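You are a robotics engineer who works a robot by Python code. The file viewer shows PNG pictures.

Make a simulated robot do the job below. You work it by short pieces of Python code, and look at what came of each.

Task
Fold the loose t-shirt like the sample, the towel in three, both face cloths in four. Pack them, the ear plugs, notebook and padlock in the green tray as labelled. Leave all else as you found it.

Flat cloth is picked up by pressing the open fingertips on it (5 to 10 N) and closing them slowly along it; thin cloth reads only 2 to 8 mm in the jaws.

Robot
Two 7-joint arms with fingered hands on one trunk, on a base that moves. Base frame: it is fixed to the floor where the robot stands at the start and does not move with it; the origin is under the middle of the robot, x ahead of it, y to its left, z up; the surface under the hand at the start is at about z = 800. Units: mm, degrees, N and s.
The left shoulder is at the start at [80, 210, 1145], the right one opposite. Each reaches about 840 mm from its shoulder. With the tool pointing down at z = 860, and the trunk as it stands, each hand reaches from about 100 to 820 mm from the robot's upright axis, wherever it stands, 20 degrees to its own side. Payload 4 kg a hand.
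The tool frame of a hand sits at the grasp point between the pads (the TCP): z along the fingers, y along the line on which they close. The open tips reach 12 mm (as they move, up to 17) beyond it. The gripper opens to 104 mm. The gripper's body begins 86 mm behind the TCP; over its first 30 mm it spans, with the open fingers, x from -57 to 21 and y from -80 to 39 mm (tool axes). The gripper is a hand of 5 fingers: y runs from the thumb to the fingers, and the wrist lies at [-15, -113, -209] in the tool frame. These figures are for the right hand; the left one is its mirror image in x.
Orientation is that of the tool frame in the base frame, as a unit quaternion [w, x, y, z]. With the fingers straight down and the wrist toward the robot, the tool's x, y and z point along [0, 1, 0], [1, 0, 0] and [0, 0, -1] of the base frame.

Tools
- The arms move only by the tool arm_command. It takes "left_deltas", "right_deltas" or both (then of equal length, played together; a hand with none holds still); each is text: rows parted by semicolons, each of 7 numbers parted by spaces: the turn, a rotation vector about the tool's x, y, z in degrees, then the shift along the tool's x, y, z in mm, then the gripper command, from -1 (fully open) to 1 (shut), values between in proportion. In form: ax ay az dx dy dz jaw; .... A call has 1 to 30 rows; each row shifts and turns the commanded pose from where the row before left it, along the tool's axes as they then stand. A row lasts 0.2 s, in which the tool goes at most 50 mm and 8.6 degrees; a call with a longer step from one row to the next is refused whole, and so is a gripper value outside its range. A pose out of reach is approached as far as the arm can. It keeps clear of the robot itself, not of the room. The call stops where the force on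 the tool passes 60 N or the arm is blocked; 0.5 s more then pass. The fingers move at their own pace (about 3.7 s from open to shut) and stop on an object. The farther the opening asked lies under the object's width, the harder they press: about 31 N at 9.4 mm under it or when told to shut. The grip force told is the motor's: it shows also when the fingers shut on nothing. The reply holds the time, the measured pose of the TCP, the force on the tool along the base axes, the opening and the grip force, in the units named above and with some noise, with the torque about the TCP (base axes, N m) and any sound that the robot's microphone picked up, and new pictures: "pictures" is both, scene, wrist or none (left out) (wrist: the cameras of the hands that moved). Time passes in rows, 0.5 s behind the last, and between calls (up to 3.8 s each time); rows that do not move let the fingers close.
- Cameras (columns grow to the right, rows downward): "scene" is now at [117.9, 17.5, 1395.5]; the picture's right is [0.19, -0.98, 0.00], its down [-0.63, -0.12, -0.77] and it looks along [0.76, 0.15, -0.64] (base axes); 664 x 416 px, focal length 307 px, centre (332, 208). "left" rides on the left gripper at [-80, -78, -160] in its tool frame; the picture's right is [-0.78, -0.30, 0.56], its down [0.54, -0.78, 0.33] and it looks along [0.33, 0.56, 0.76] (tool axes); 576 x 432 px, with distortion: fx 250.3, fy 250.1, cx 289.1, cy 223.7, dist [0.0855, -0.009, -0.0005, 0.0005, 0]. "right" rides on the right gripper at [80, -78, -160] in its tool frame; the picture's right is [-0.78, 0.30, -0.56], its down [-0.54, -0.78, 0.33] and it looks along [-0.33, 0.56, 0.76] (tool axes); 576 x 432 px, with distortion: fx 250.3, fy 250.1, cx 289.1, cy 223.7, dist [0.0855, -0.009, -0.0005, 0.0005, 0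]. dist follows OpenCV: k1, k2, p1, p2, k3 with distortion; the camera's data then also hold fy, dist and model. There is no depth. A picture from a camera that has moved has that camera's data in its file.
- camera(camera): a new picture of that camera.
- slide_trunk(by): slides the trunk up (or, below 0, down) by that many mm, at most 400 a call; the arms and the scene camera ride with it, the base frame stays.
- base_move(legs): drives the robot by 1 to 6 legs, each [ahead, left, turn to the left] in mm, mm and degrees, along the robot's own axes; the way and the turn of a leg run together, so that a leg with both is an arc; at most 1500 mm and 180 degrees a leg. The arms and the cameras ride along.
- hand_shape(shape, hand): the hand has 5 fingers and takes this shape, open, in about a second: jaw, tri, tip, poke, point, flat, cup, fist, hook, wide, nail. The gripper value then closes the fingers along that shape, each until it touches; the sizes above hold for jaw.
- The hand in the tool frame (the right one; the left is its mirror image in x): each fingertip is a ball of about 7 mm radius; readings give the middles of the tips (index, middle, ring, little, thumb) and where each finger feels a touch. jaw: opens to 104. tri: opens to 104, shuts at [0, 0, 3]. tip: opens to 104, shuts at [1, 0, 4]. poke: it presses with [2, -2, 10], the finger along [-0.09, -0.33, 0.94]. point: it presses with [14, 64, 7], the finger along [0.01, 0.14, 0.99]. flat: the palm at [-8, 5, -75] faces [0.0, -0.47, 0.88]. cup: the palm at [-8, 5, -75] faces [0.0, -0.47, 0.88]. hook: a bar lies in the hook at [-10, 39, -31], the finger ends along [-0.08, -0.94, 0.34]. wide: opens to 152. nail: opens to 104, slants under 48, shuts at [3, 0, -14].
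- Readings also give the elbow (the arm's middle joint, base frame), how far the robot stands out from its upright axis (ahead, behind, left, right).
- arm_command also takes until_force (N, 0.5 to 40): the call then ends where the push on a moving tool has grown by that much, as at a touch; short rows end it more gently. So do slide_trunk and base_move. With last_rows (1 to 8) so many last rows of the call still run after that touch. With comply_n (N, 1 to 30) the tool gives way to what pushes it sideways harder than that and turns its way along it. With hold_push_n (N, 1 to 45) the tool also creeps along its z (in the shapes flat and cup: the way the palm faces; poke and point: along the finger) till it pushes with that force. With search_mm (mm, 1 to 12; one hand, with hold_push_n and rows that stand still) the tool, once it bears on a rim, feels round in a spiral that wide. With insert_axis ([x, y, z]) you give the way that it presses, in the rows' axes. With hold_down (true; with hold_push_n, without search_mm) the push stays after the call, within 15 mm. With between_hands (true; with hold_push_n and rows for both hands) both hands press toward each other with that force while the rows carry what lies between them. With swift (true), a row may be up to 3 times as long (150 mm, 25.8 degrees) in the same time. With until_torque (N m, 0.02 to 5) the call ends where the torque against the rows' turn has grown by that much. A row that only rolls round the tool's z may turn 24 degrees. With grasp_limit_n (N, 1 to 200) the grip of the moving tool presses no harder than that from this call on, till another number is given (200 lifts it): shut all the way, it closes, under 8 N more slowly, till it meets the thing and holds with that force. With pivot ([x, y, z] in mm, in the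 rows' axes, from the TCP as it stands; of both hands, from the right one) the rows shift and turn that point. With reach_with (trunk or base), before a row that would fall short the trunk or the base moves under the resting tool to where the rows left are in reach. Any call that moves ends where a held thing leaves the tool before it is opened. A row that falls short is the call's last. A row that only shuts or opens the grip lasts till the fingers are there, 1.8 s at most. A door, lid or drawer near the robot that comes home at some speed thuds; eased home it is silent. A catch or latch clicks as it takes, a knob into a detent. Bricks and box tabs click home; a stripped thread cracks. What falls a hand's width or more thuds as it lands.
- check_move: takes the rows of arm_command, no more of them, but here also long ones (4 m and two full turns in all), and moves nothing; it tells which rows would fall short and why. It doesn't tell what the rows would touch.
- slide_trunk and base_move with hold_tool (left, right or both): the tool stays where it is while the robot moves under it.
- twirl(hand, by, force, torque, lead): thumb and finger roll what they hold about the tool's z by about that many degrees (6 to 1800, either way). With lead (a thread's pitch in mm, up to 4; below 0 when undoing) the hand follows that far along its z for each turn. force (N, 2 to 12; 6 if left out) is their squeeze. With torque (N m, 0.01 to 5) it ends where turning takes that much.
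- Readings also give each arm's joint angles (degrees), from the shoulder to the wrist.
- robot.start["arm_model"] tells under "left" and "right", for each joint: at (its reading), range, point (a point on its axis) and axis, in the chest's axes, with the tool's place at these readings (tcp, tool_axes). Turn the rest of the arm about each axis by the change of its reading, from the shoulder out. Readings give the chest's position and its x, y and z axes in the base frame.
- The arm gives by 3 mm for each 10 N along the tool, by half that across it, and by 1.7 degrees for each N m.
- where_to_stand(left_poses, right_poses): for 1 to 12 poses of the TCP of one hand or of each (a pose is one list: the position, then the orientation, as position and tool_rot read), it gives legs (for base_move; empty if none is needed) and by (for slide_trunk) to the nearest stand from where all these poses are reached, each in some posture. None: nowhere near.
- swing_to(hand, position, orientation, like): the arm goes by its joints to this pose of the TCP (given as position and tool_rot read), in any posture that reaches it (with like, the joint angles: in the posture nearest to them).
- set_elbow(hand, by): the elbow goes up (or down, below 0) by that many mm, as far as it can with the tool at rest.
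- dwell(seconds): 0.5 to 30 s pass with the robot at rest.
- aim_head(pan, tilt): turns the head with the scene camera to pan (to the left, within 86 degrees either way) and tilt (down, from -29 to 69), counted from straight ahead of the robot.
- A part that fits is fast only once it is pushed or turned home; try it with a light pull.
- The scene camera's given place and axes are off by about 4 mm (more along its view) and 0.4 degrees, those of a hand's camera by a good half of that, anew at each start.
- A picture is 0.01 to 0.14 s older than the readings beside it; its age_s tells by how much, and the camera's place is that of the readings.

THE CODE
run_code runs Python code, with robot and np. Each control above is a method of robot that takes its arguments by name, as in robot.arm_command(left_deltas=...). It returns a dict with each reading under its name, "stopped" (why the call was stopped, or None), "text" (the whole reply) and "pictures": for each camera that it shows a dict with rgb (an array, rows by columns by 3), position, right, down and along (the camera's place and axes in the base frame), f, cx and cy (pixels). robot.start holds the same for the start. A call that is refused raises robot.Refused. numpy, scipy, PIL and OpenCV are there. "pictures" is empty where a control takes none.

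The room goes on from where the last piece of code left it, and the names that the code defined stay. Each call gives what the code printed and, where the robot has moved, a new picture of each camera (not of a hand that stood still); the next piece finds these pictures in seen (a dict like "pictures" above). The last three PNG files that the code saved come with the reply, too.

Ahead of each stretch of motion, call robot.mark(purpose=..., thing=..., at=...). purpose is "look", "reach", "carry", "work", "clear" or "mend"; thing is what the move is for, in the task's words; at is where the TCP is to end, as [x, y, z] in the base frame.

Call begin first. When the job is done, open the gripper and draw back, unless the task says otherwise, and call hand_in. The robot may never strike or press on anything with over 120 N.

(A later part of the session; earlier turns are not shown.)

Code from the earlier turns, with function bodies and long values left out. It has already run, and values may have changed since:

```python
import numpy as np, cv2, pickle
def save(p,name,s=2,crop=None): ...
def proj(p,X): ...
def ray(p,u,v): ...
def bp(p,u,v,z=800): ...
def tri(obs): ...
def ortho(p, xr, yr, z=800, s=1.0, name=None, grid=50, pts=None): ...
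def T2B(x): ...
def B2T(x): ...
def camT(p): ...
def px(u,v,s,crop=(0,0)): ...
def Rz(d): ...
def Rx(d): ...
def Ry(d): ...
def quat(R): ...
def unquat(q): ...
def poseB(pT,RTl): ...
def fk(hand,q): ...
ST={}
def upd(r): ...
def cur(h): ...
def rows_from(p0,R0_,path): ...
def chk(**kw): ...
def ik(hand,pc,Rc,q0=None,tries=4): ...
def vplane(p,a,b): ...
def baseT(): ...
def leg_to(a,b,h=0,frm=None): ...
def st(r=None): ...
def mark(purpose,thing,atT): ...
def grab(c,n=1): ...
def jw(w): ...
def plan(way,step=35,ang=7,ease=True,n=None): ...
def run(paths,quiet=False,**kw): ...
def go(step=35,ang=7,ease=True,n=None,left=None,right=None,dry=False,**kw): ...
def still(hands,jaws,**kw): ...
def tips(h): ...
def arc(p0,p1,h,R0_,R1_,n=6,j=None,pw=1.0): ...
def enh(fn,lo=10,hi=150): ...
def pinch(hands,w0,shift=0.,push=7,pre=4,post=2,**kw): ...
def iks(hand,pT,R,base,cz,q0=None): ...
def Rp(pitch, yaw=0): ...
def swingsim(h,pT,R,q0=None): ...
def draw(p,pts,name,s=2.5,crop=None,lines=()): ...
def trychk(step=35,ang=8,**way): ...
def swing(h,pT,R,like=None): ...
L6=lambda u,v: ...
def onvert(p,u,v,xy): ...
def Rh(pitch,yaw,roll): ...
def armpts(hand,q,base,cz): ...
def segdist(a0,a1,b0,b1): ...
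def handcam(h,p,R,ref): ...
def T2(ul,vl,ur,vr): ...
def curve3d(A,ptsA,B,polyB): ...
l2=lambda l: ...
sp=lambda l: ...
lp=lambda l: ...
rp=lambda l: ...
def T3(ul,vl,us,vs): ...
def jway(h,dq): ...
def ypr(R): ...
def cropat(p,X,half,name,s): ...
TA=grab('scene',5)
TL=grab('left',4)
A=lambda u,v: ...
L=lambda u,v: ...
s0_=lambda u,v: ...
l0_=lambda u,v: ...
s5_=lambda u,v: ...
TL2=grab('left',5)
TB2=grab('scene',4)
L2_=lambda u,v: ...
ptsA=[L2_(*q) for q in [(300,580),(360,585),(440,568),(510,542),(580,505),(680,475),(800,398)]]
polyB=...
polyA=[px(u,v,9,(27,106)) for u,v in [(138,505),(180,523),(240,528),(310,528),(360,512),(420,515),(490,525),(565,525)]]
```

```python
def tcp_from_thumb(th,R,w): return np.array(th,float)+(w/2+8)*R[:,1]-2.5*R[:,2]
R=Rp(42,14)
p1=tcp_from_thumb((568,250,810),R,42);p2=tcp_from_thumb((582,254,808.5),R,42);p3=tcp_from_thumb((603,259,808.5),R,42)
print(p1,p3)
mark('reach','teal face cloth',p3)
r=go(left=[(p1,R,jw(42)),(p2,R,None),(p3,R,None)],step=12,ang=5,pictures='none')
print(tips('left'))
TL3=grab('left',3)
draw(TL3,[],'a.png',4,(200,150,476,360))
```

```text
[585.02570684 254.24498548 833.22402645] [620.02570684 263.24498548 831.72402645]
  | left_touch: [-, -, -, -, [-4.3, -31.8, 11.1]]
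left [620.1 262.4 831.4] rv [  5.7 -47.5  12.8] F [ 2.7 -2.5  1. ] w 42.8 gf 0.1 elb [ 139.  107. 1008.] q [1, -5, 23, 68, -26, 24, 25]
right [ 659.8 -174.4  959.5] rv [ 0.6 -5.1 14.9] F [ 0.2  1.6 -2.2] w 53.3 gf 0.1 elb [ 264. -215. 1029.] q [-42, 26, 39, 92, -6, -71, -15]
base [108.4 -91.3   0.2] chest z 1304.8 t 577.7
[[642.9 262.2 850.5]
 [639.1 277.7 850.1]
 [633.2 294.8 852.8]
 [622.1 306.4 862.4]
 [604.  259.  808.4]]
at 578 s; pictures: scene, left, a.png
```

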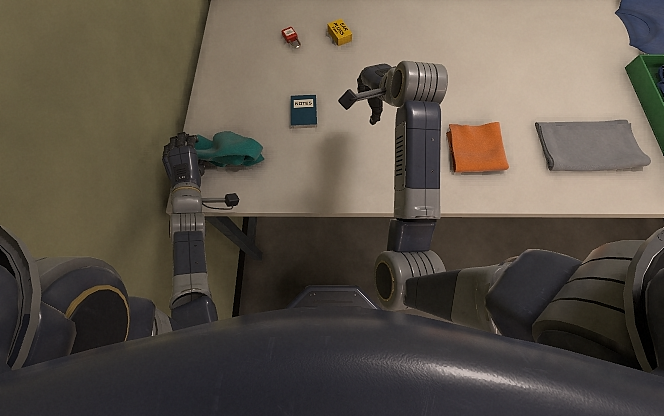

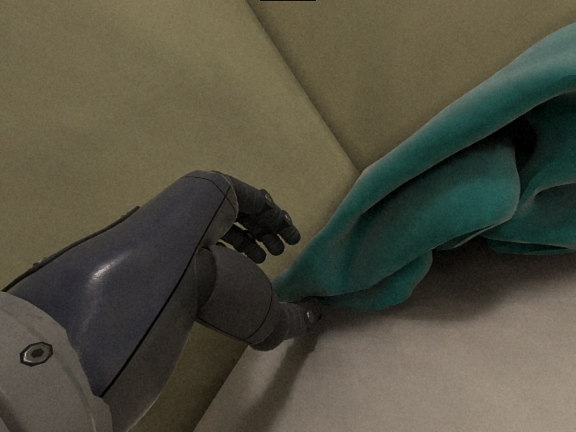

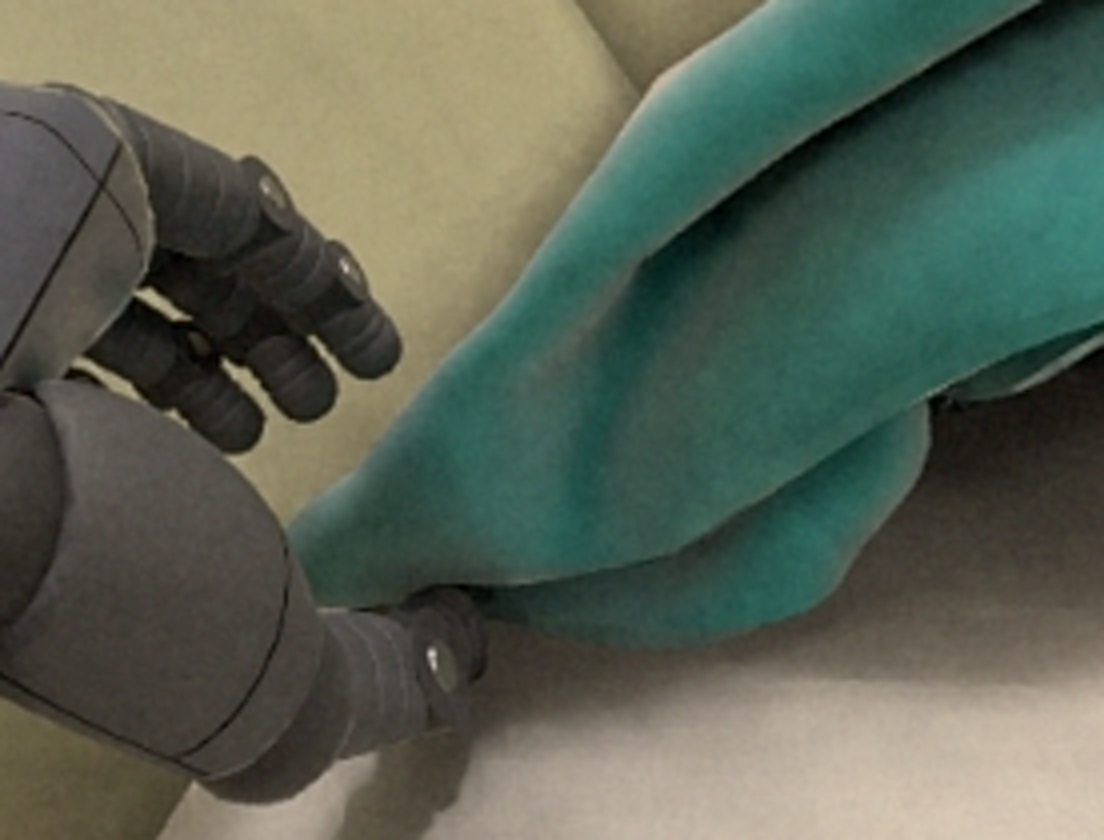

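```python
draw(TL3,[(592,283.4,818),(590.6,272,812.7),(586.3,251.6,812.9),(586.9,236.4,812.7),(593.4,223.8,811),(594.5,205.7,809.3),(583.6,178.8,821.8),tuple(tips('left')[4])],'a.png',6,(260,220,450,360))
TB3=grab('scene',4);cropat(TB3,[640,190,810],55,'c.png',9)
```

```text
c.png (171, 106, 281, 189)
at 578 s; pictures: a.png, c.png
```

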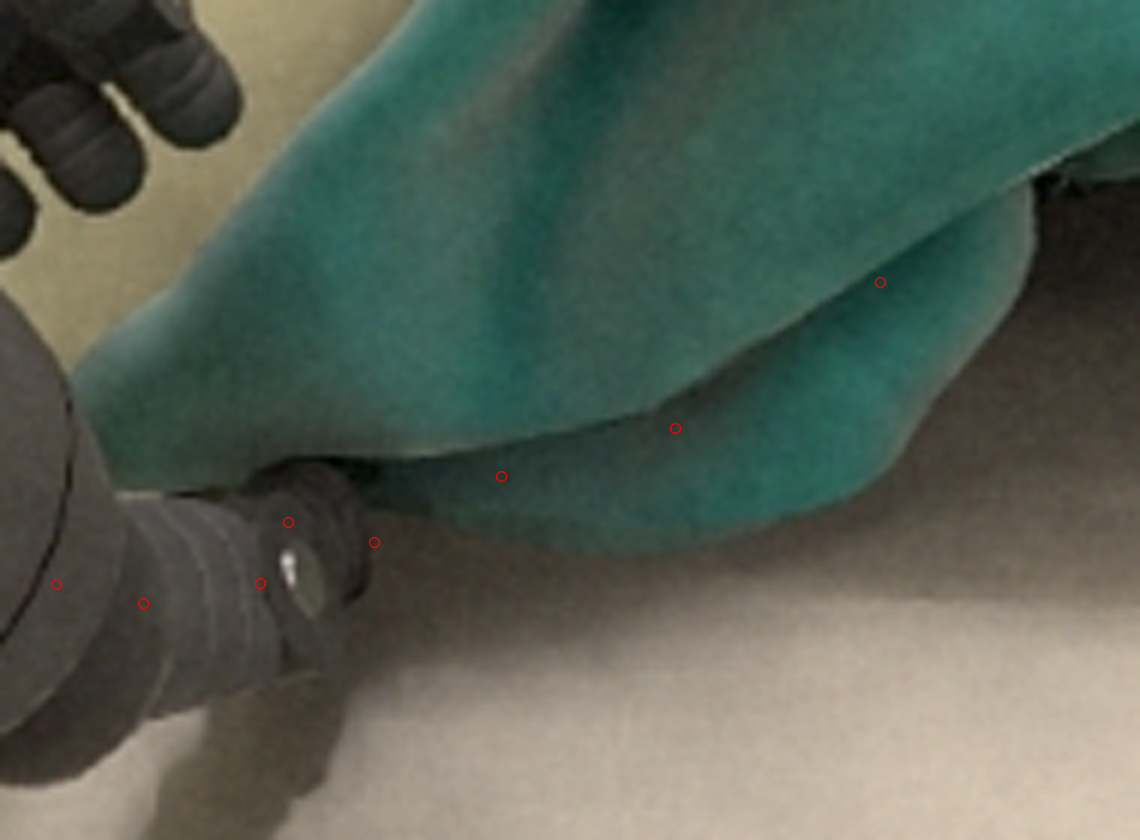

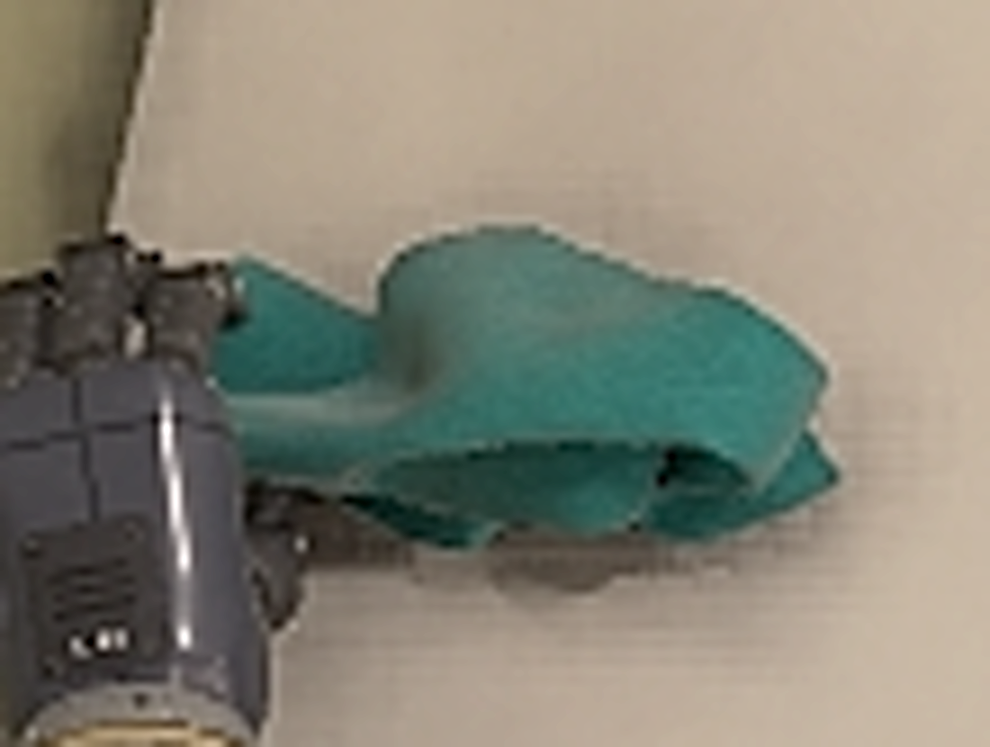

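```python
R=Rp(68,12)
p1=tcp_from_thumb((604,259,810),R,42)
p2=np.array([619,262,817.])
print(p1)
mark('reach','teal face cloth',p2)
r=go(left=[(p1,R,jw(42))],step=12,ang=6,pictures='none',quiet=True)
r=go(left=[(p2,R,1.0),(p2,R,1.0)],n=10,ease=False,pictures='none',quiet=True)
r=still(['left'],[1,1,1],pictures='none')
TL3=grab('left',3)
draw(TL3,[],'a.png',4,(200,150,476,360))
```

```text
[629.38470587 264.3956858  823.18155085]
left [619.  262.  817.2] rv [  2.3 -21.7  11.6] F [ 2.8 -0.8  1.5] w 0.0 gf 20.1 elb [ 167.  107. 1005.] q [-15, 0, 41, 80, -149, 24, 144]
right [ 659.7 -174.4  959.7] rv [ 0.6 -5.1 14.9] F [-0.1  1.6 -2.1] w 53.3 gf 0.0 elb [ 264. -215. 1029.] q [-42, 26, 39, 92, -6, -71, -15]
base [108.4 -91.3   0.2] chest z 1304.8 t 583.6
at 584 s; pictures: scene, left, a.png
```

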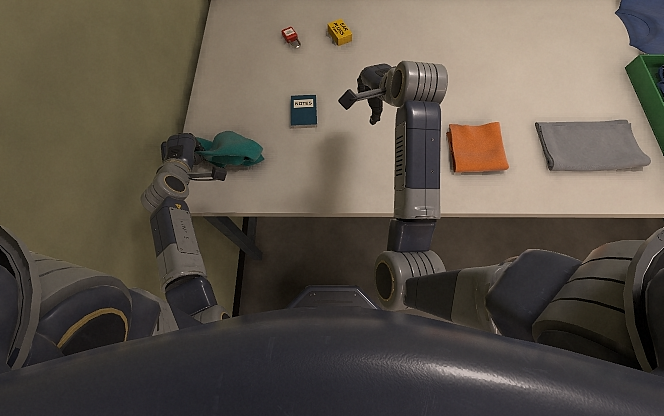

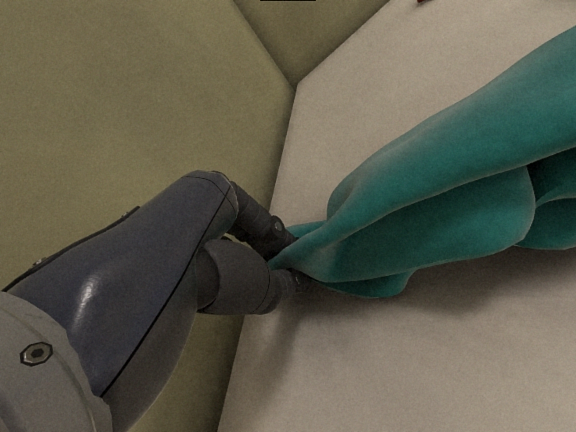

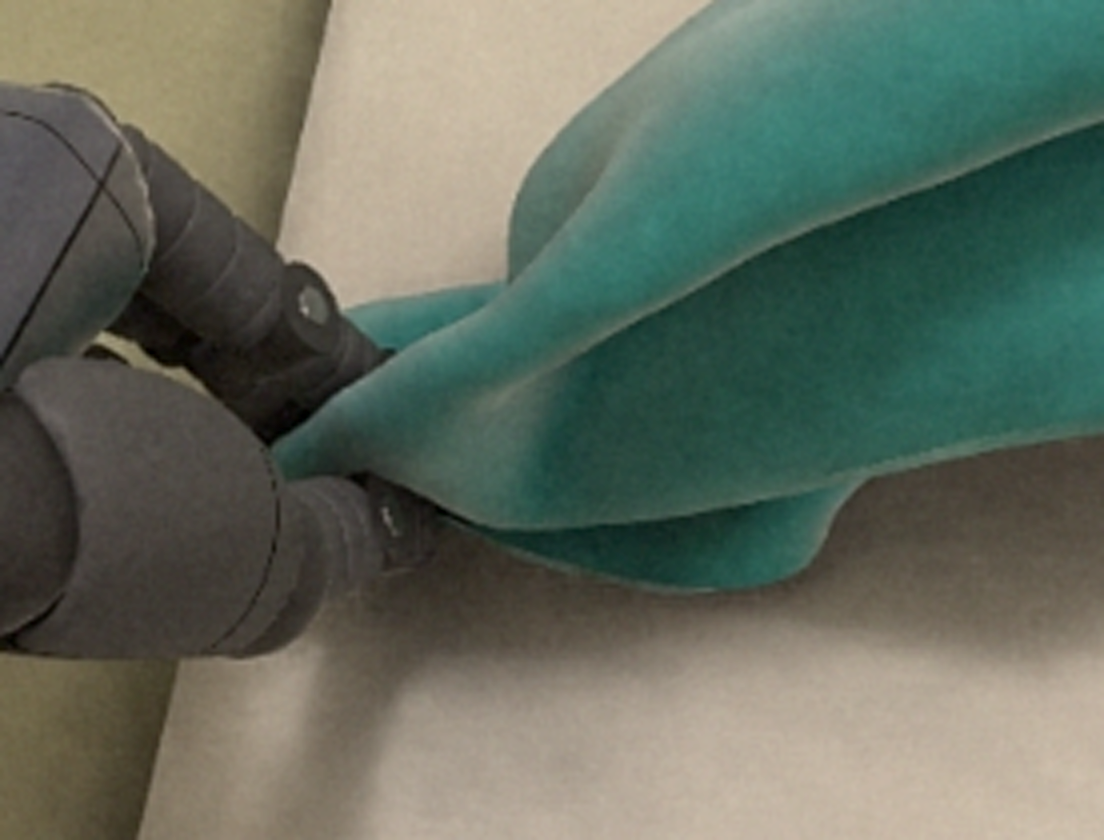

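```python
mark('work','teal face cloth',(610,190,1130))
r=go(left=[((617,255,860),Rp(64,14),1.),((610,190,995),Rp(45,22),1.)],step=28,ang=6,pictures='none')
if r is not None:
    r=robot.slide_trunk(by=135);upd(r);st(r)
```

```text
left [609.9 188.8 994.5] rv [  8.9 -44.5  20.8] F [ 2.2 -1.2 -0.9] w 0.0 gf 19.5 elb [ 130.  -32. 1049.] q [75, -29, -51, 108, -160, 9, 138]
right [ 659.8 -174.8  959.7] rv [ 0.7 -5.  14.9] F [-0.5  3.1 -2.2] w 53.3 gf 0.1 elb [ 264. -215. 1028.] q [-42, 26, 39, 92, -6, -71, -15]
base [108.4 -91.3   0.2] chest z 1304.5 t 586.5
left [ 610.3  189.3 1128.7] rv [  8.8 -44.4  20.7] F [ 1.7 -1.3 -0.1] w 0.0 gf 20.1 elb [ 131.  -34. 1184.] q [76, -29, -51, 108, -158, 10, 135]
right [ 660.2 -174.9 1093.3] rv [ 0.8 -5.  14.9] F [-0.2  3.5  0.6] w 53.3 gf 0.1 elb [ 264. -215. 1163.] q [-42, 26, 39, 92, -6, -71, -15]
base [108.4 -91.3   0.2] chest z 1439.5 t 588.8
at 589 s; pictures: scene, right, left
```

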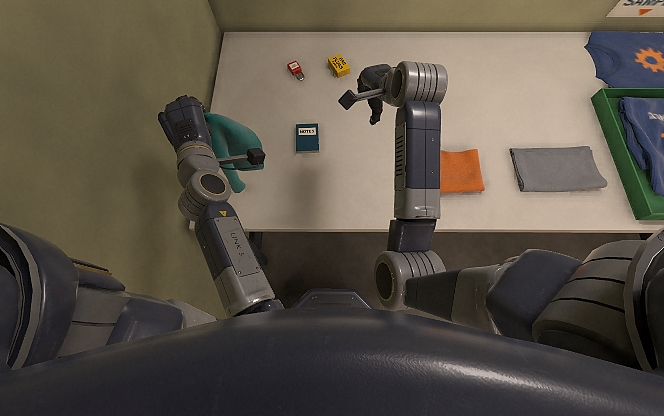

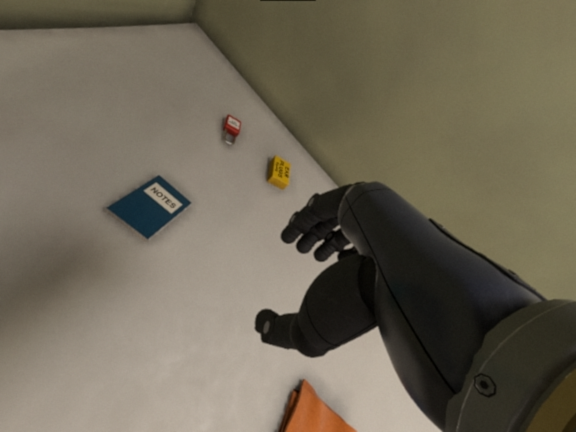

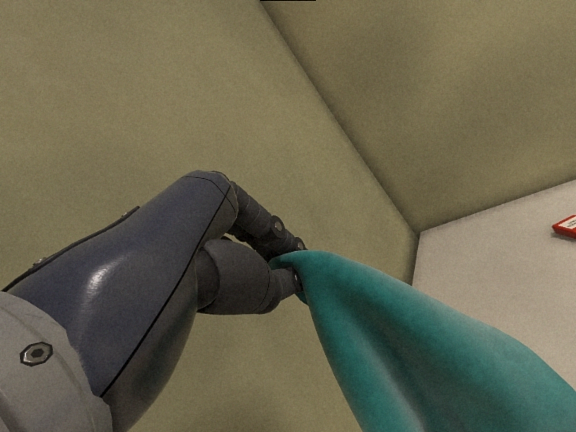

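```python
q1=swingsim('left',(670,20,1225),Rp(60,-10),np.array([0,20,0,100,0,-60,0.]))
TB4=grab('scene',4);draw(TB4,[],'c.png',6,(150,80,300,220))
```

```text
[ -1.  17. -10. 111.   1. -61.   3.] 0.0
[ 609.  193. 1131.] wrist [ 392.  120. 1198.] elbow [ 133.  -31. 1184.]
[ 613.  211. 1170.] wrist [ 391.  129. 1199.] elbow [ 120.    3. 1170.]
[ 615.  232. 1203.] wrist [ 397.  136. 1207.] elbow [ 117.   37. 1158.]
[ 619.  251. 1225.] wrist [ 408.  140. 1220.] elbow [ 125.   69. 1149.]
[ 629.  258. 1232.] wrist [ 423.  138. 1239.] elbow [ 141.   97. 1143.]
[ 647.  242. 1227.] wrist [ 439.  130. 1262.] elbow [ 165.  117. 1140.]
[ 667.  196. 1218.] wrist [ 454.  115. 1289.] elbow [ 194.  129. 1140.]
[ 679.  120. 1214.] wrist [ 466.   95. 1318.] elbow [ 225.  130. 1142.]
[ 670.   20. 1225.] wrist [ 473.   70. 1349.] elbow [ 256.  121. 1148.]
at 592 s; pictures: c.png
```

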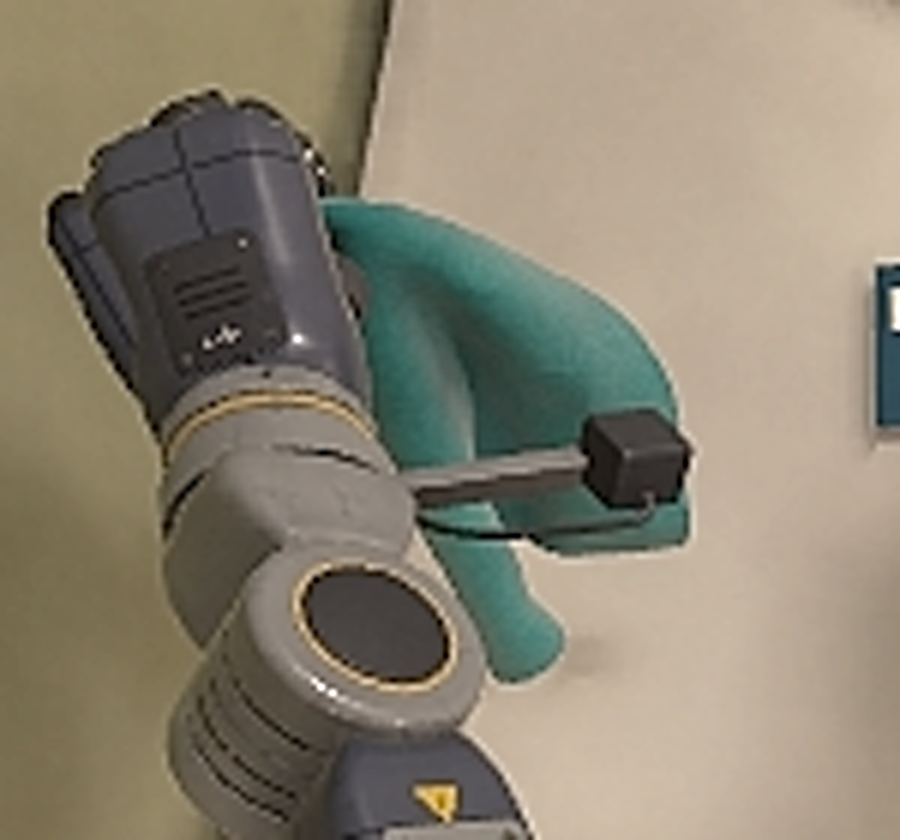

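```python
b=baseT();cz=ST['chest position'][2]
print(iks('right',(488,-300,1020),Rh(15,45,85),b,cz,np.array(ST['right_joint angles'],float)))
trychk(right=[((488,-300,1020),Rh(15,45,85),jw(50))])
print(Rh(15,45,85).round(2))
```

```text
r q[45, -30, -1, 88, 103, -53, -46] e0 elb[69, -184, 1189]
13 ['every row is in reach']
[[ 0.12  0.72  0.68]
 [ 0.24 -0.69  0.68]
 [ 0.96  0.08 -0.26]]
at 592 s; pictures: scene
```

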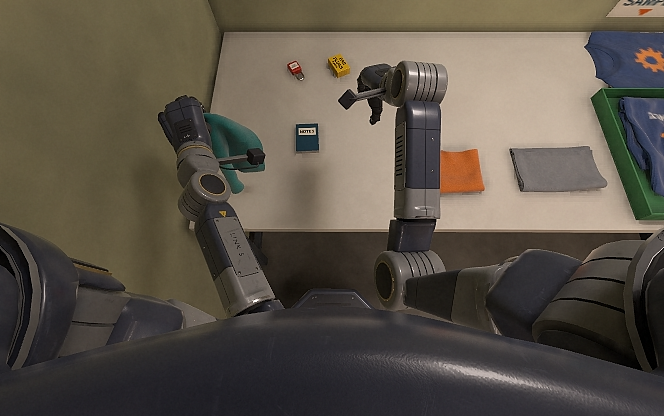

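```python
mark('carry','teal face cloth',(502,61,1129))
r=robot.base_move(legs=[leg_to(0,-220,0)]);upd(r);st(r)
mark('reach','teal face cloth',(410,-390,1010))
r=go(right=[((410,-390,1010),Rh(15,40,85),jw(50))],step=35,ang=8,pictures='none')
mark('work','teal face cloth',(560,-130,1225))
q1=swingsim('left',(560,-130,1225),Rp(60,-10),np.array([0,20,0,100,0,-60,0.]))
r=swing('left',(560,-130,1225),Rp(60,-10),like=q1)
robot.dwell(seconds=1.5)
TS=grab('scene',4);TR=grab('right',4);TL=grab('left',3)
draw(TS,[],'c.png',4,(200,60,460,300));draw(TR,[],'a.png',2)
```

```text
left [ 500.4   58.3 1129.7] rv [  8.8 -44.5  20.6] F [ 2.4 -1.4 -0.3] w 0.0 gf 20.3 elb [  21. -162. 1184.] q [76, -29, -51, 108, -158, 10, 135]
right [ 549.5 -305.6 1094.6] rv [ 0.7 -5.  14.8] F [ 0.6  0.8 -1.3] w 53.3 gf 0.1 elb [ 154. -344. 1163.] q [-42, 26, 39, 92, -6, -71, -15]
base [-4.700e+00 -2.257e+02 -2.000e-01] chest z 1439.6 t 594.3
left [ 501.1   59.2 1129.2] rv [  8.8 -44.5  20.6] F [ 2.6 -1.8 -0.8] w 0.0 gf 20.6 elb [  23. -162. 1184.] q [76, -29, -51, 108, -158, 10, 135]
right [ 410.5 -388.1 1010.1] rv [ 68.  -35.8 -38.4] F [ 3.5  1.6 -3.7] w 50.3 gf 0.1 elb [ -76. -499. 1188.] q [-25, -30, 9, 86, 31, 27, 56]
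base [-4.600e+00 -2.255e+02 -2.000e-01] chest z 1439.6 t 598.1
[-18.  18.   7. 110.  -3. -61.   0.] 0.0
[ 499.   56. 1131.] wrist [ 281.  -15. 1198.] elbow [  21. -165. 1184.]
[ 499.   74. 1163.] wrist [ 277.   -6. 1196.] elbow [   4. -129. 1170.]
[ 501.   97. 1195.] wrist [ 282.    3. 1202.] elbow [   0.  -92. 1158.]
[ 506.  117. 1220.] wrist [ 295.    8. 1216.] elbow [   9.  -59. 1149.]
[ 518.  125. 1231.] wrist [ 312.    5. 1236.] elbow [  28.  -33. 1143.]
[ 537.  109. 1229.] wrist [ 330.   -6. 1261.] elbow [  55.  -17. 1140.]
[ 558.   61. 1221.] wrist [ 346.  -25. 1289.] elbow [  86.  -13. 1140.]
[ 571.  -21. 1215.] wrist [ 358.  -50. 1319.] elbow [ 116.  -21. 1142.]
[ 560. -130. 1225.] wrist [ 363.  -80. 1349.] elbow [ 142.  -42. 1148.]
REFUSED it found no way there; nothing moved
at 601 s; pictures: scene, right, left, c.png, a.png
```

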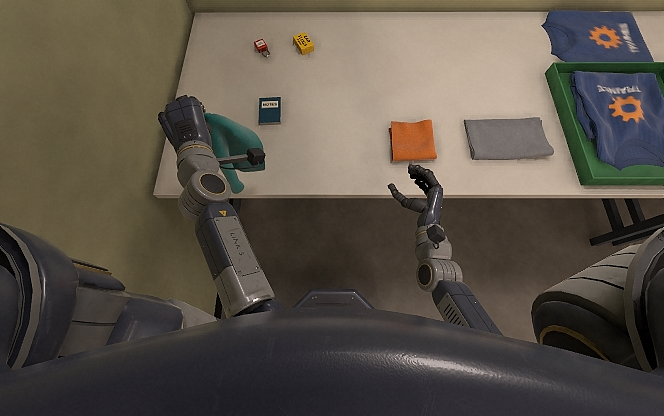

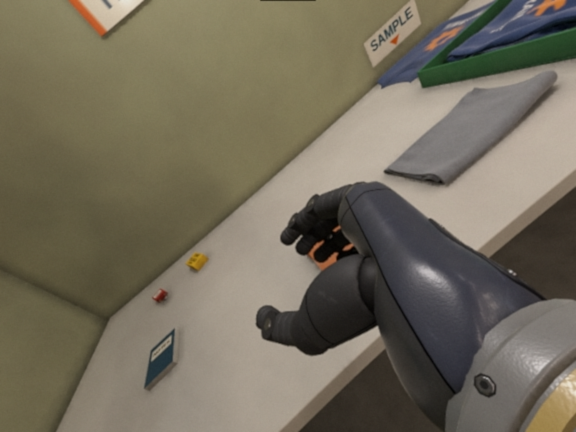

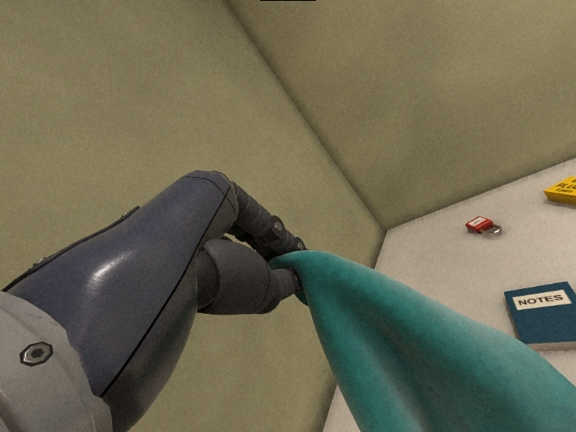

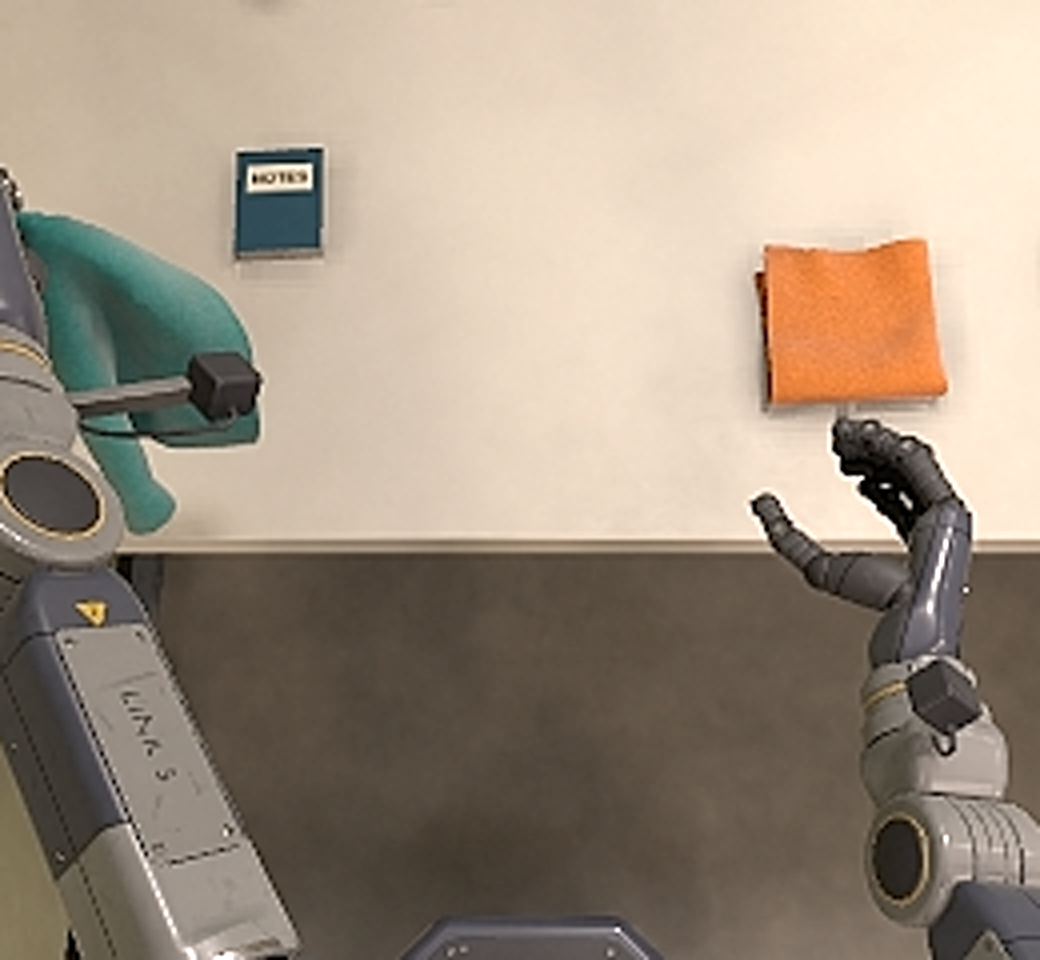

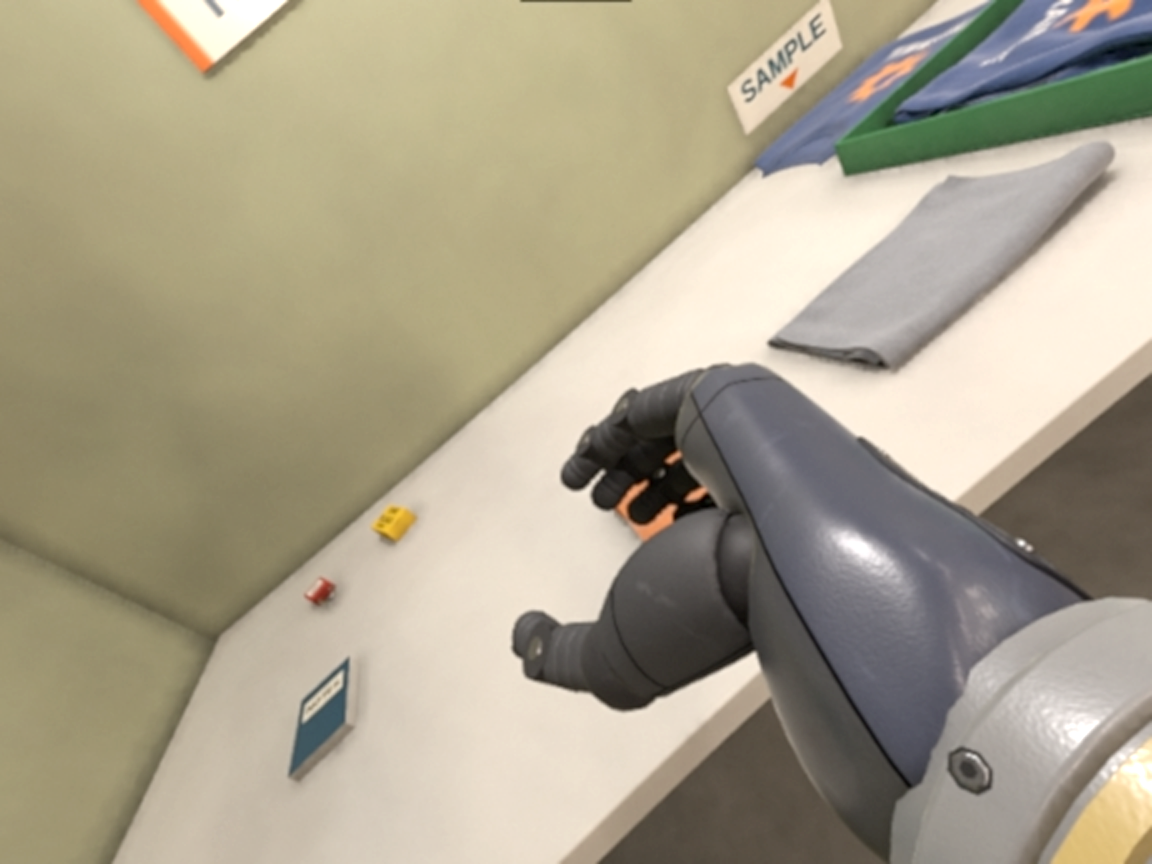

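```python
def dev(h,pT,R,q0):
    base=baseT();cz=ST['chest position'][2];Rb=Rz(-base[2])
    q1,e=ik(h,Rb@(np.array(pT,float)-[base[0],base[1],cz]),Rb@R,q0);qa=np.array(ST[h+'_joint angles'])
    P=np.array([armpts(h,qa+(q1-qa)*s,base,cz)[0] for s in np.linspace(0,1,21)])
    d=P[-1]-P[0];t=np.clip((P-P[0])@d/(d@d),0,1);dd=np.linalg.norm(P-P[0]-np.outer(t,d),axis=1)
    print(pT,q1.round(),round(e,1),'dev',dd.max().round(),'sink',(min(P[0,2],P[-1,2])-P[:,2].min()).round(),'bmax',P[:,1].max().round());return q1
for pT,R in [((560,-130,1225),Rp(60,-10)),((560,-100,1225),Rp(45,0)),((560,-60,1225),Rp(45,0)),((560,-130,1225),Rp(40,-10)),((560,-130,1225),Rp(35,-25))]:
    for q0 in ([0,20,0,100,0,-60,0.],[30,20,-30,100,-30,-50,20.]):
        dev('left',pT,R,np.array(q0))
```

```text
(560, -130, 1225) [-18.  18.   7. 110.  -3. -61.   0.] 0.0 dev 124.0 sink 0.0 bmax 125.0
(560, -130, 1225) [ 10.  19. -26. 110.  -1. -61.  10.] 0.0 dev 122.0 sink 0.0 bmax 101.0
(560, -100, 1225) [-18.   5.   3. 111. -24. -38.  22.] 0.0 dev 75.0 sink 0.0 bmax 61.0
(560, -100, 1225) [  8.   6. -24. 111. -26. -39.  25.] 0.0 dev 78.0 sink 0.0 bmax 56.0
(560, -60, 1225) [-10.   4.   4. 113. -11. -35.   9.] 0.0 dev 81.0 sink 0.0 bmax 86.0
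(560, -60, 1225) [ 13.   4. -20. 113. -12. -36.  12.] 0.0 dev 82.0 sink 0.0 bmax 77.0
(560, -130, 1225) [ -1.   3. -12. 109.  -7. -26.   7.] 0.0 dev 52.0 sink 0.0 bmax 56.0
(560, -130, 1225) [ 10.   3. -23. 109.  -8. -26.   9.] 0.0 dev 56.0 sink 0.0 bmax 56.0
(560, -130, 1225) [ 20.   4. -21. 104.  59. -28. -53.] 0.0 dev 44.0 sink 0.0 bmax 73.0
(560, -130, 1225) [ 20.   4. -21. 104.  59. -28. -53.] 0.0 dev 44.0 sink 0.0 bmax 73.0
at 601 s; pictures: none, as the robot has not moved
```

```python
mark('work','teal face cloth',(570,-130,1225))
q1=dev('left',(570,-130,1225),Rp(45,-10),np.array([30,20,-30,100,-30,-50,20.]))
r=swing('left',(570,-130,1225),Rp(45,-10),like=q1)
if r is not None:
    robot.dwell(seconds=1.5)
    TS=grab('scene',4);TR=grab('right',4);TL=grab('left',3)
    draw(TS,[],'c.png',4,(200,60,460,300));draw(TR,[],'a.png',2)
```

```text
(570, -130, 1225) [ 15.   9. -30. 109.  -7. -35.  11.] 0.0 dev 76.0 sink 0.0 bmax 56.0
REFUSED it found no way there; nothing moved
at 601 s; pictures: scene
```

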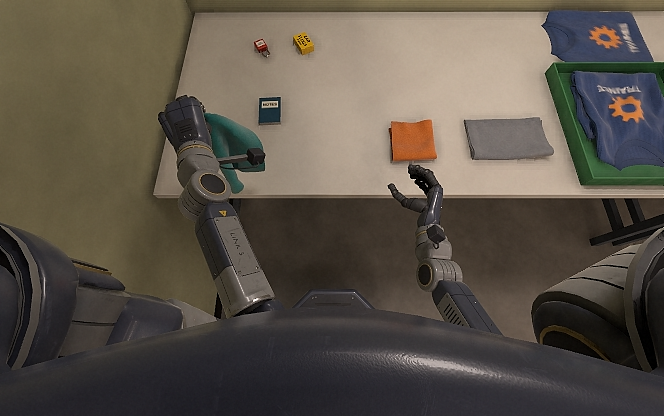

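```python
st()
for R in [Rp(45,-10),Rp(60,-10),Rp(30,-10),Rp(45,-35),Rp(60,20)]:
    trychk(left=[((570,-130,1225),R,1.)])
p,R=jway('left',[0,0,0,0,0,-25,0]);print(p,R.round(2))
```

```text
left [ 501.1   59.2 1129.2] rv [  8.8 -44.5  20.6] F [ 2.6 -1.8 -0.8] w 0.0 gf 20.6 elb [  23. -162. 1184.] q [76, -29, -51, 108, -158, 10, 135]
right [ 410.5 -388.1 1010.1] rv [ 68.  -35.8 -38.4] F [ 3.5  1.6 -3.7] w 50.3 gf 0.1 elb [ -76. -499. 1188.] q [-25, -30, 9, 86, 31, 27, 56]
base [-4.600e+00 -2.255e+02 -2.000e-01] chest z 1439.6 t 598.1
8 ['every row is in reach']
8 ['left hand would fall short: row 5, 6, 7, 8 (row 5: joint 1, 2, 5 at its end (1 is at the shoulder); short by 8.0 mm and 1.0 degrees; another posture of the arm reaches the last pose; with reach_with t']
8 ['every row is in reach']
9 ['every row is in reach']
8 ['left hand would fall short: row 5, 6, 7, 8 (row 5: joint 2, 5 at its end (1 is at the shoulder); short by 29.0 mm and 2.0 degrees; another posture of the arm reaches the last pose; with reach_with the']
[ 476.71767612  127.80621565 1202.09770019] [[-0.64  0.35  0.69]
 [ 0.77  0.29  0.57]
 [-0.    0.89 -0.46]]
at 602 s; pictures: scene
```

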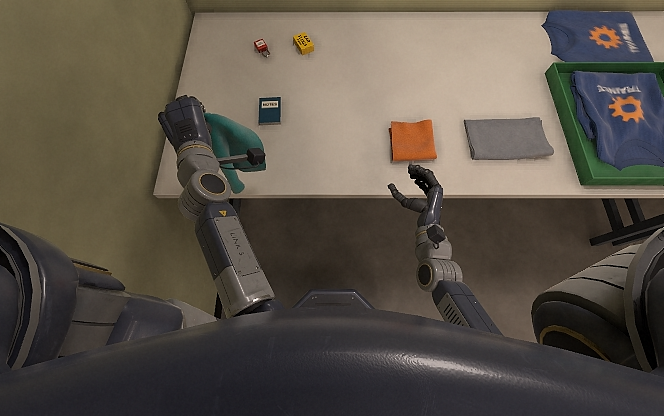

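```python
mark('work','teal face cloth',(575,-140,1225))
r=go(left=[((575,-140,1225),Rp(32,-20),1.)],step=25,ang=6,pictures='none')
if r is not None:
    robot.dwell(seconds=1.0)
    TS=grab('scene',4);TR=grab('right',4);TL=grab('left',3)
    draw(TS,[],'c.png',4,(200,20,460,260));draw(TR,[],'a.png',2)
```

```text
left [ 575.1 -140.3 1225.2] rv [-10.1 -57.5 -18.2] F [ 4.2 -0.4 -3.1] w 0.0 gf 20.2 elb [  79.   23. 1141.] q [54, 8, -65, 102, -140, 12, 148]
right [ 410.4 -387.9 1010.2] rv [ 68.  -35.8 -38.4] F [ 3.4  1.4 -3.4] w 50.3 gf 0.0 elb [ -76. -499. 1188.] q [-25, -30, 9, 86, 31, 27, 56]
base [-4.600e+00 -2.255e+02 -2.000e-01] chest z 1439.6 t 604.2
at 606 s; pictures: scene, left, c.png, a.png
```

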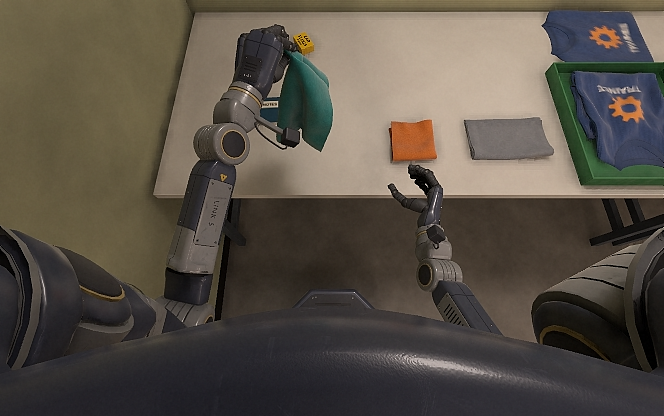

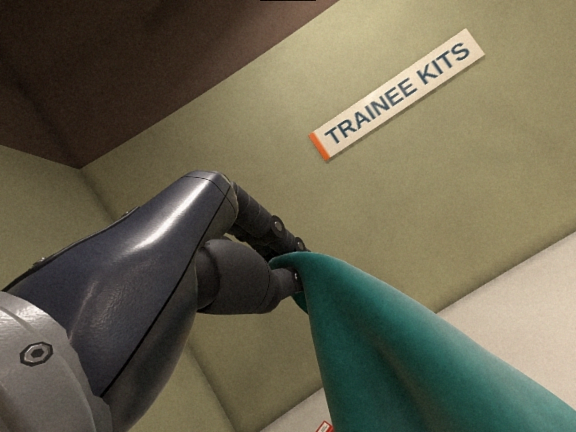

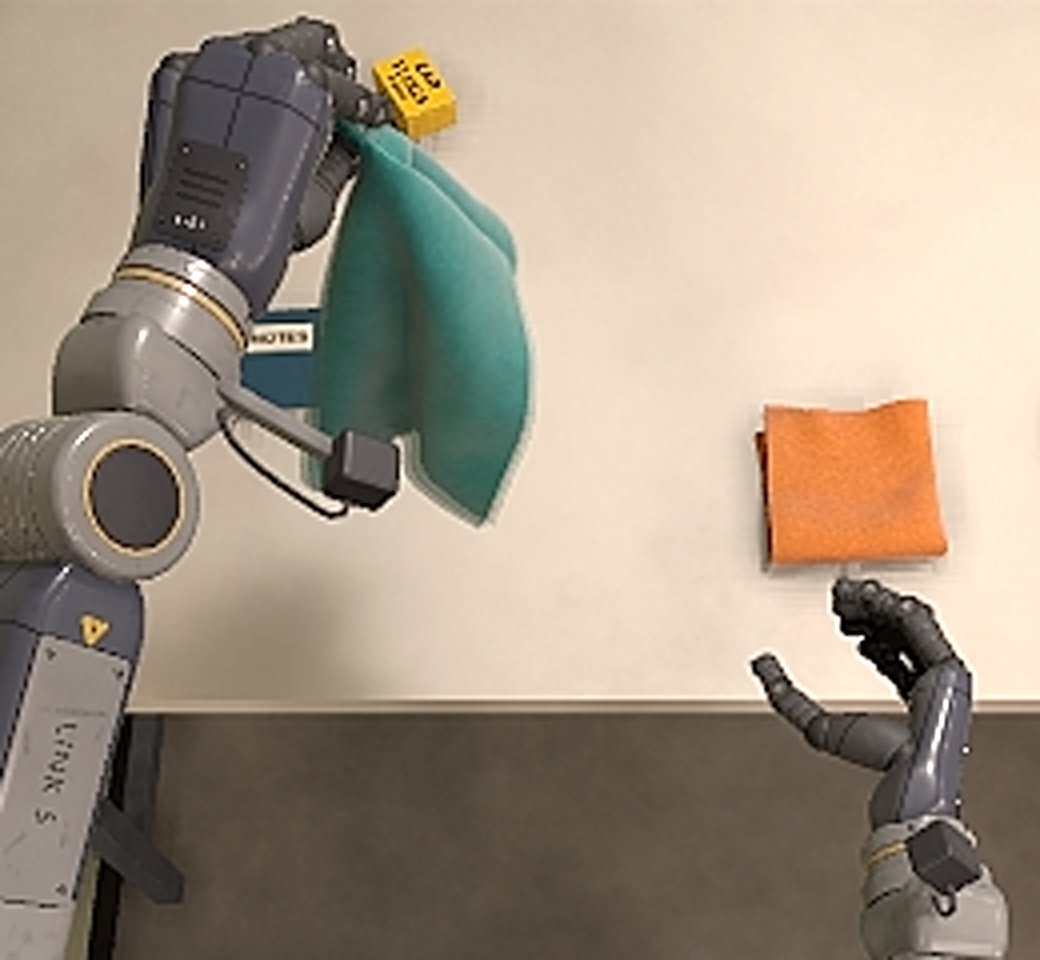

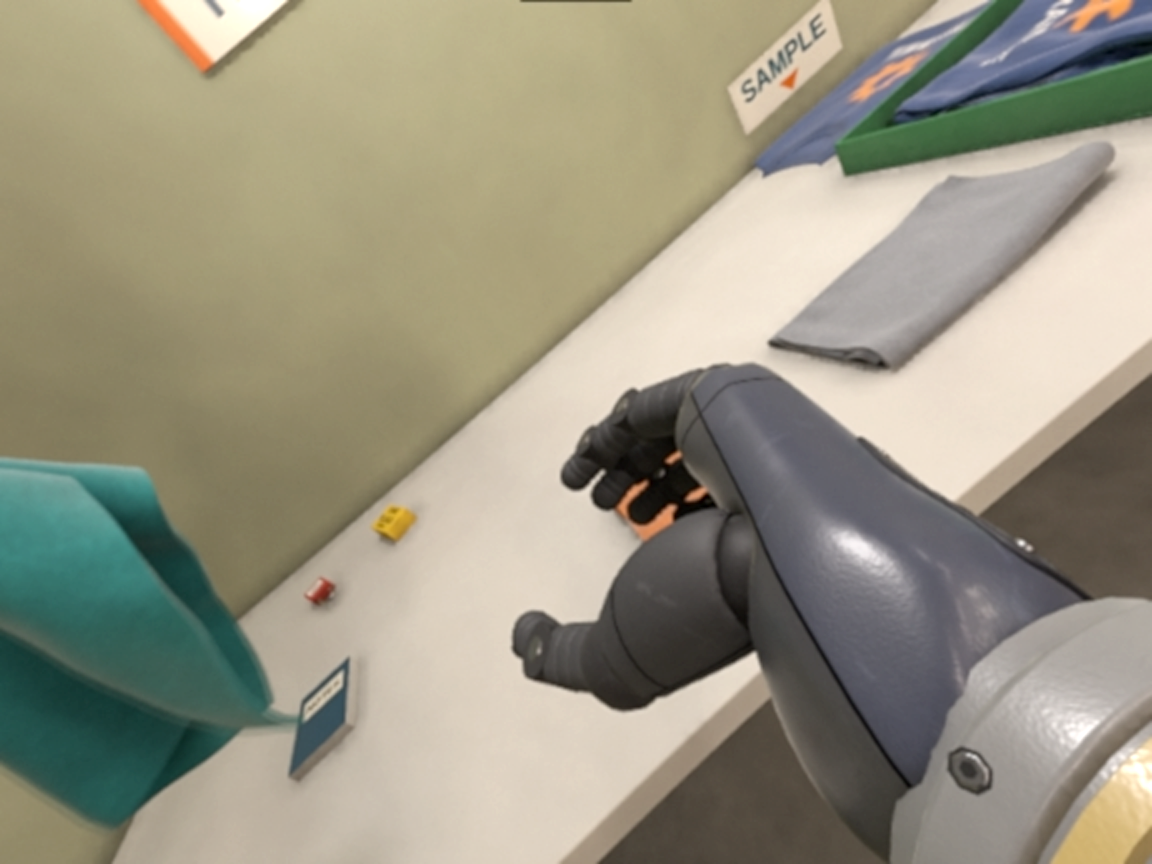

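```python
robot.dwell(seconds=2.0)
TS=grab('scene',4);TR=grab('right',4);TL=grab('left',3)
draw(TS,[],'c.png',7,(250,35,370,175));draw(TR,[],'a.png',5,(0,210,200,432))
```

```text
at 612 s; pictures: scene, c.png, a.png
```

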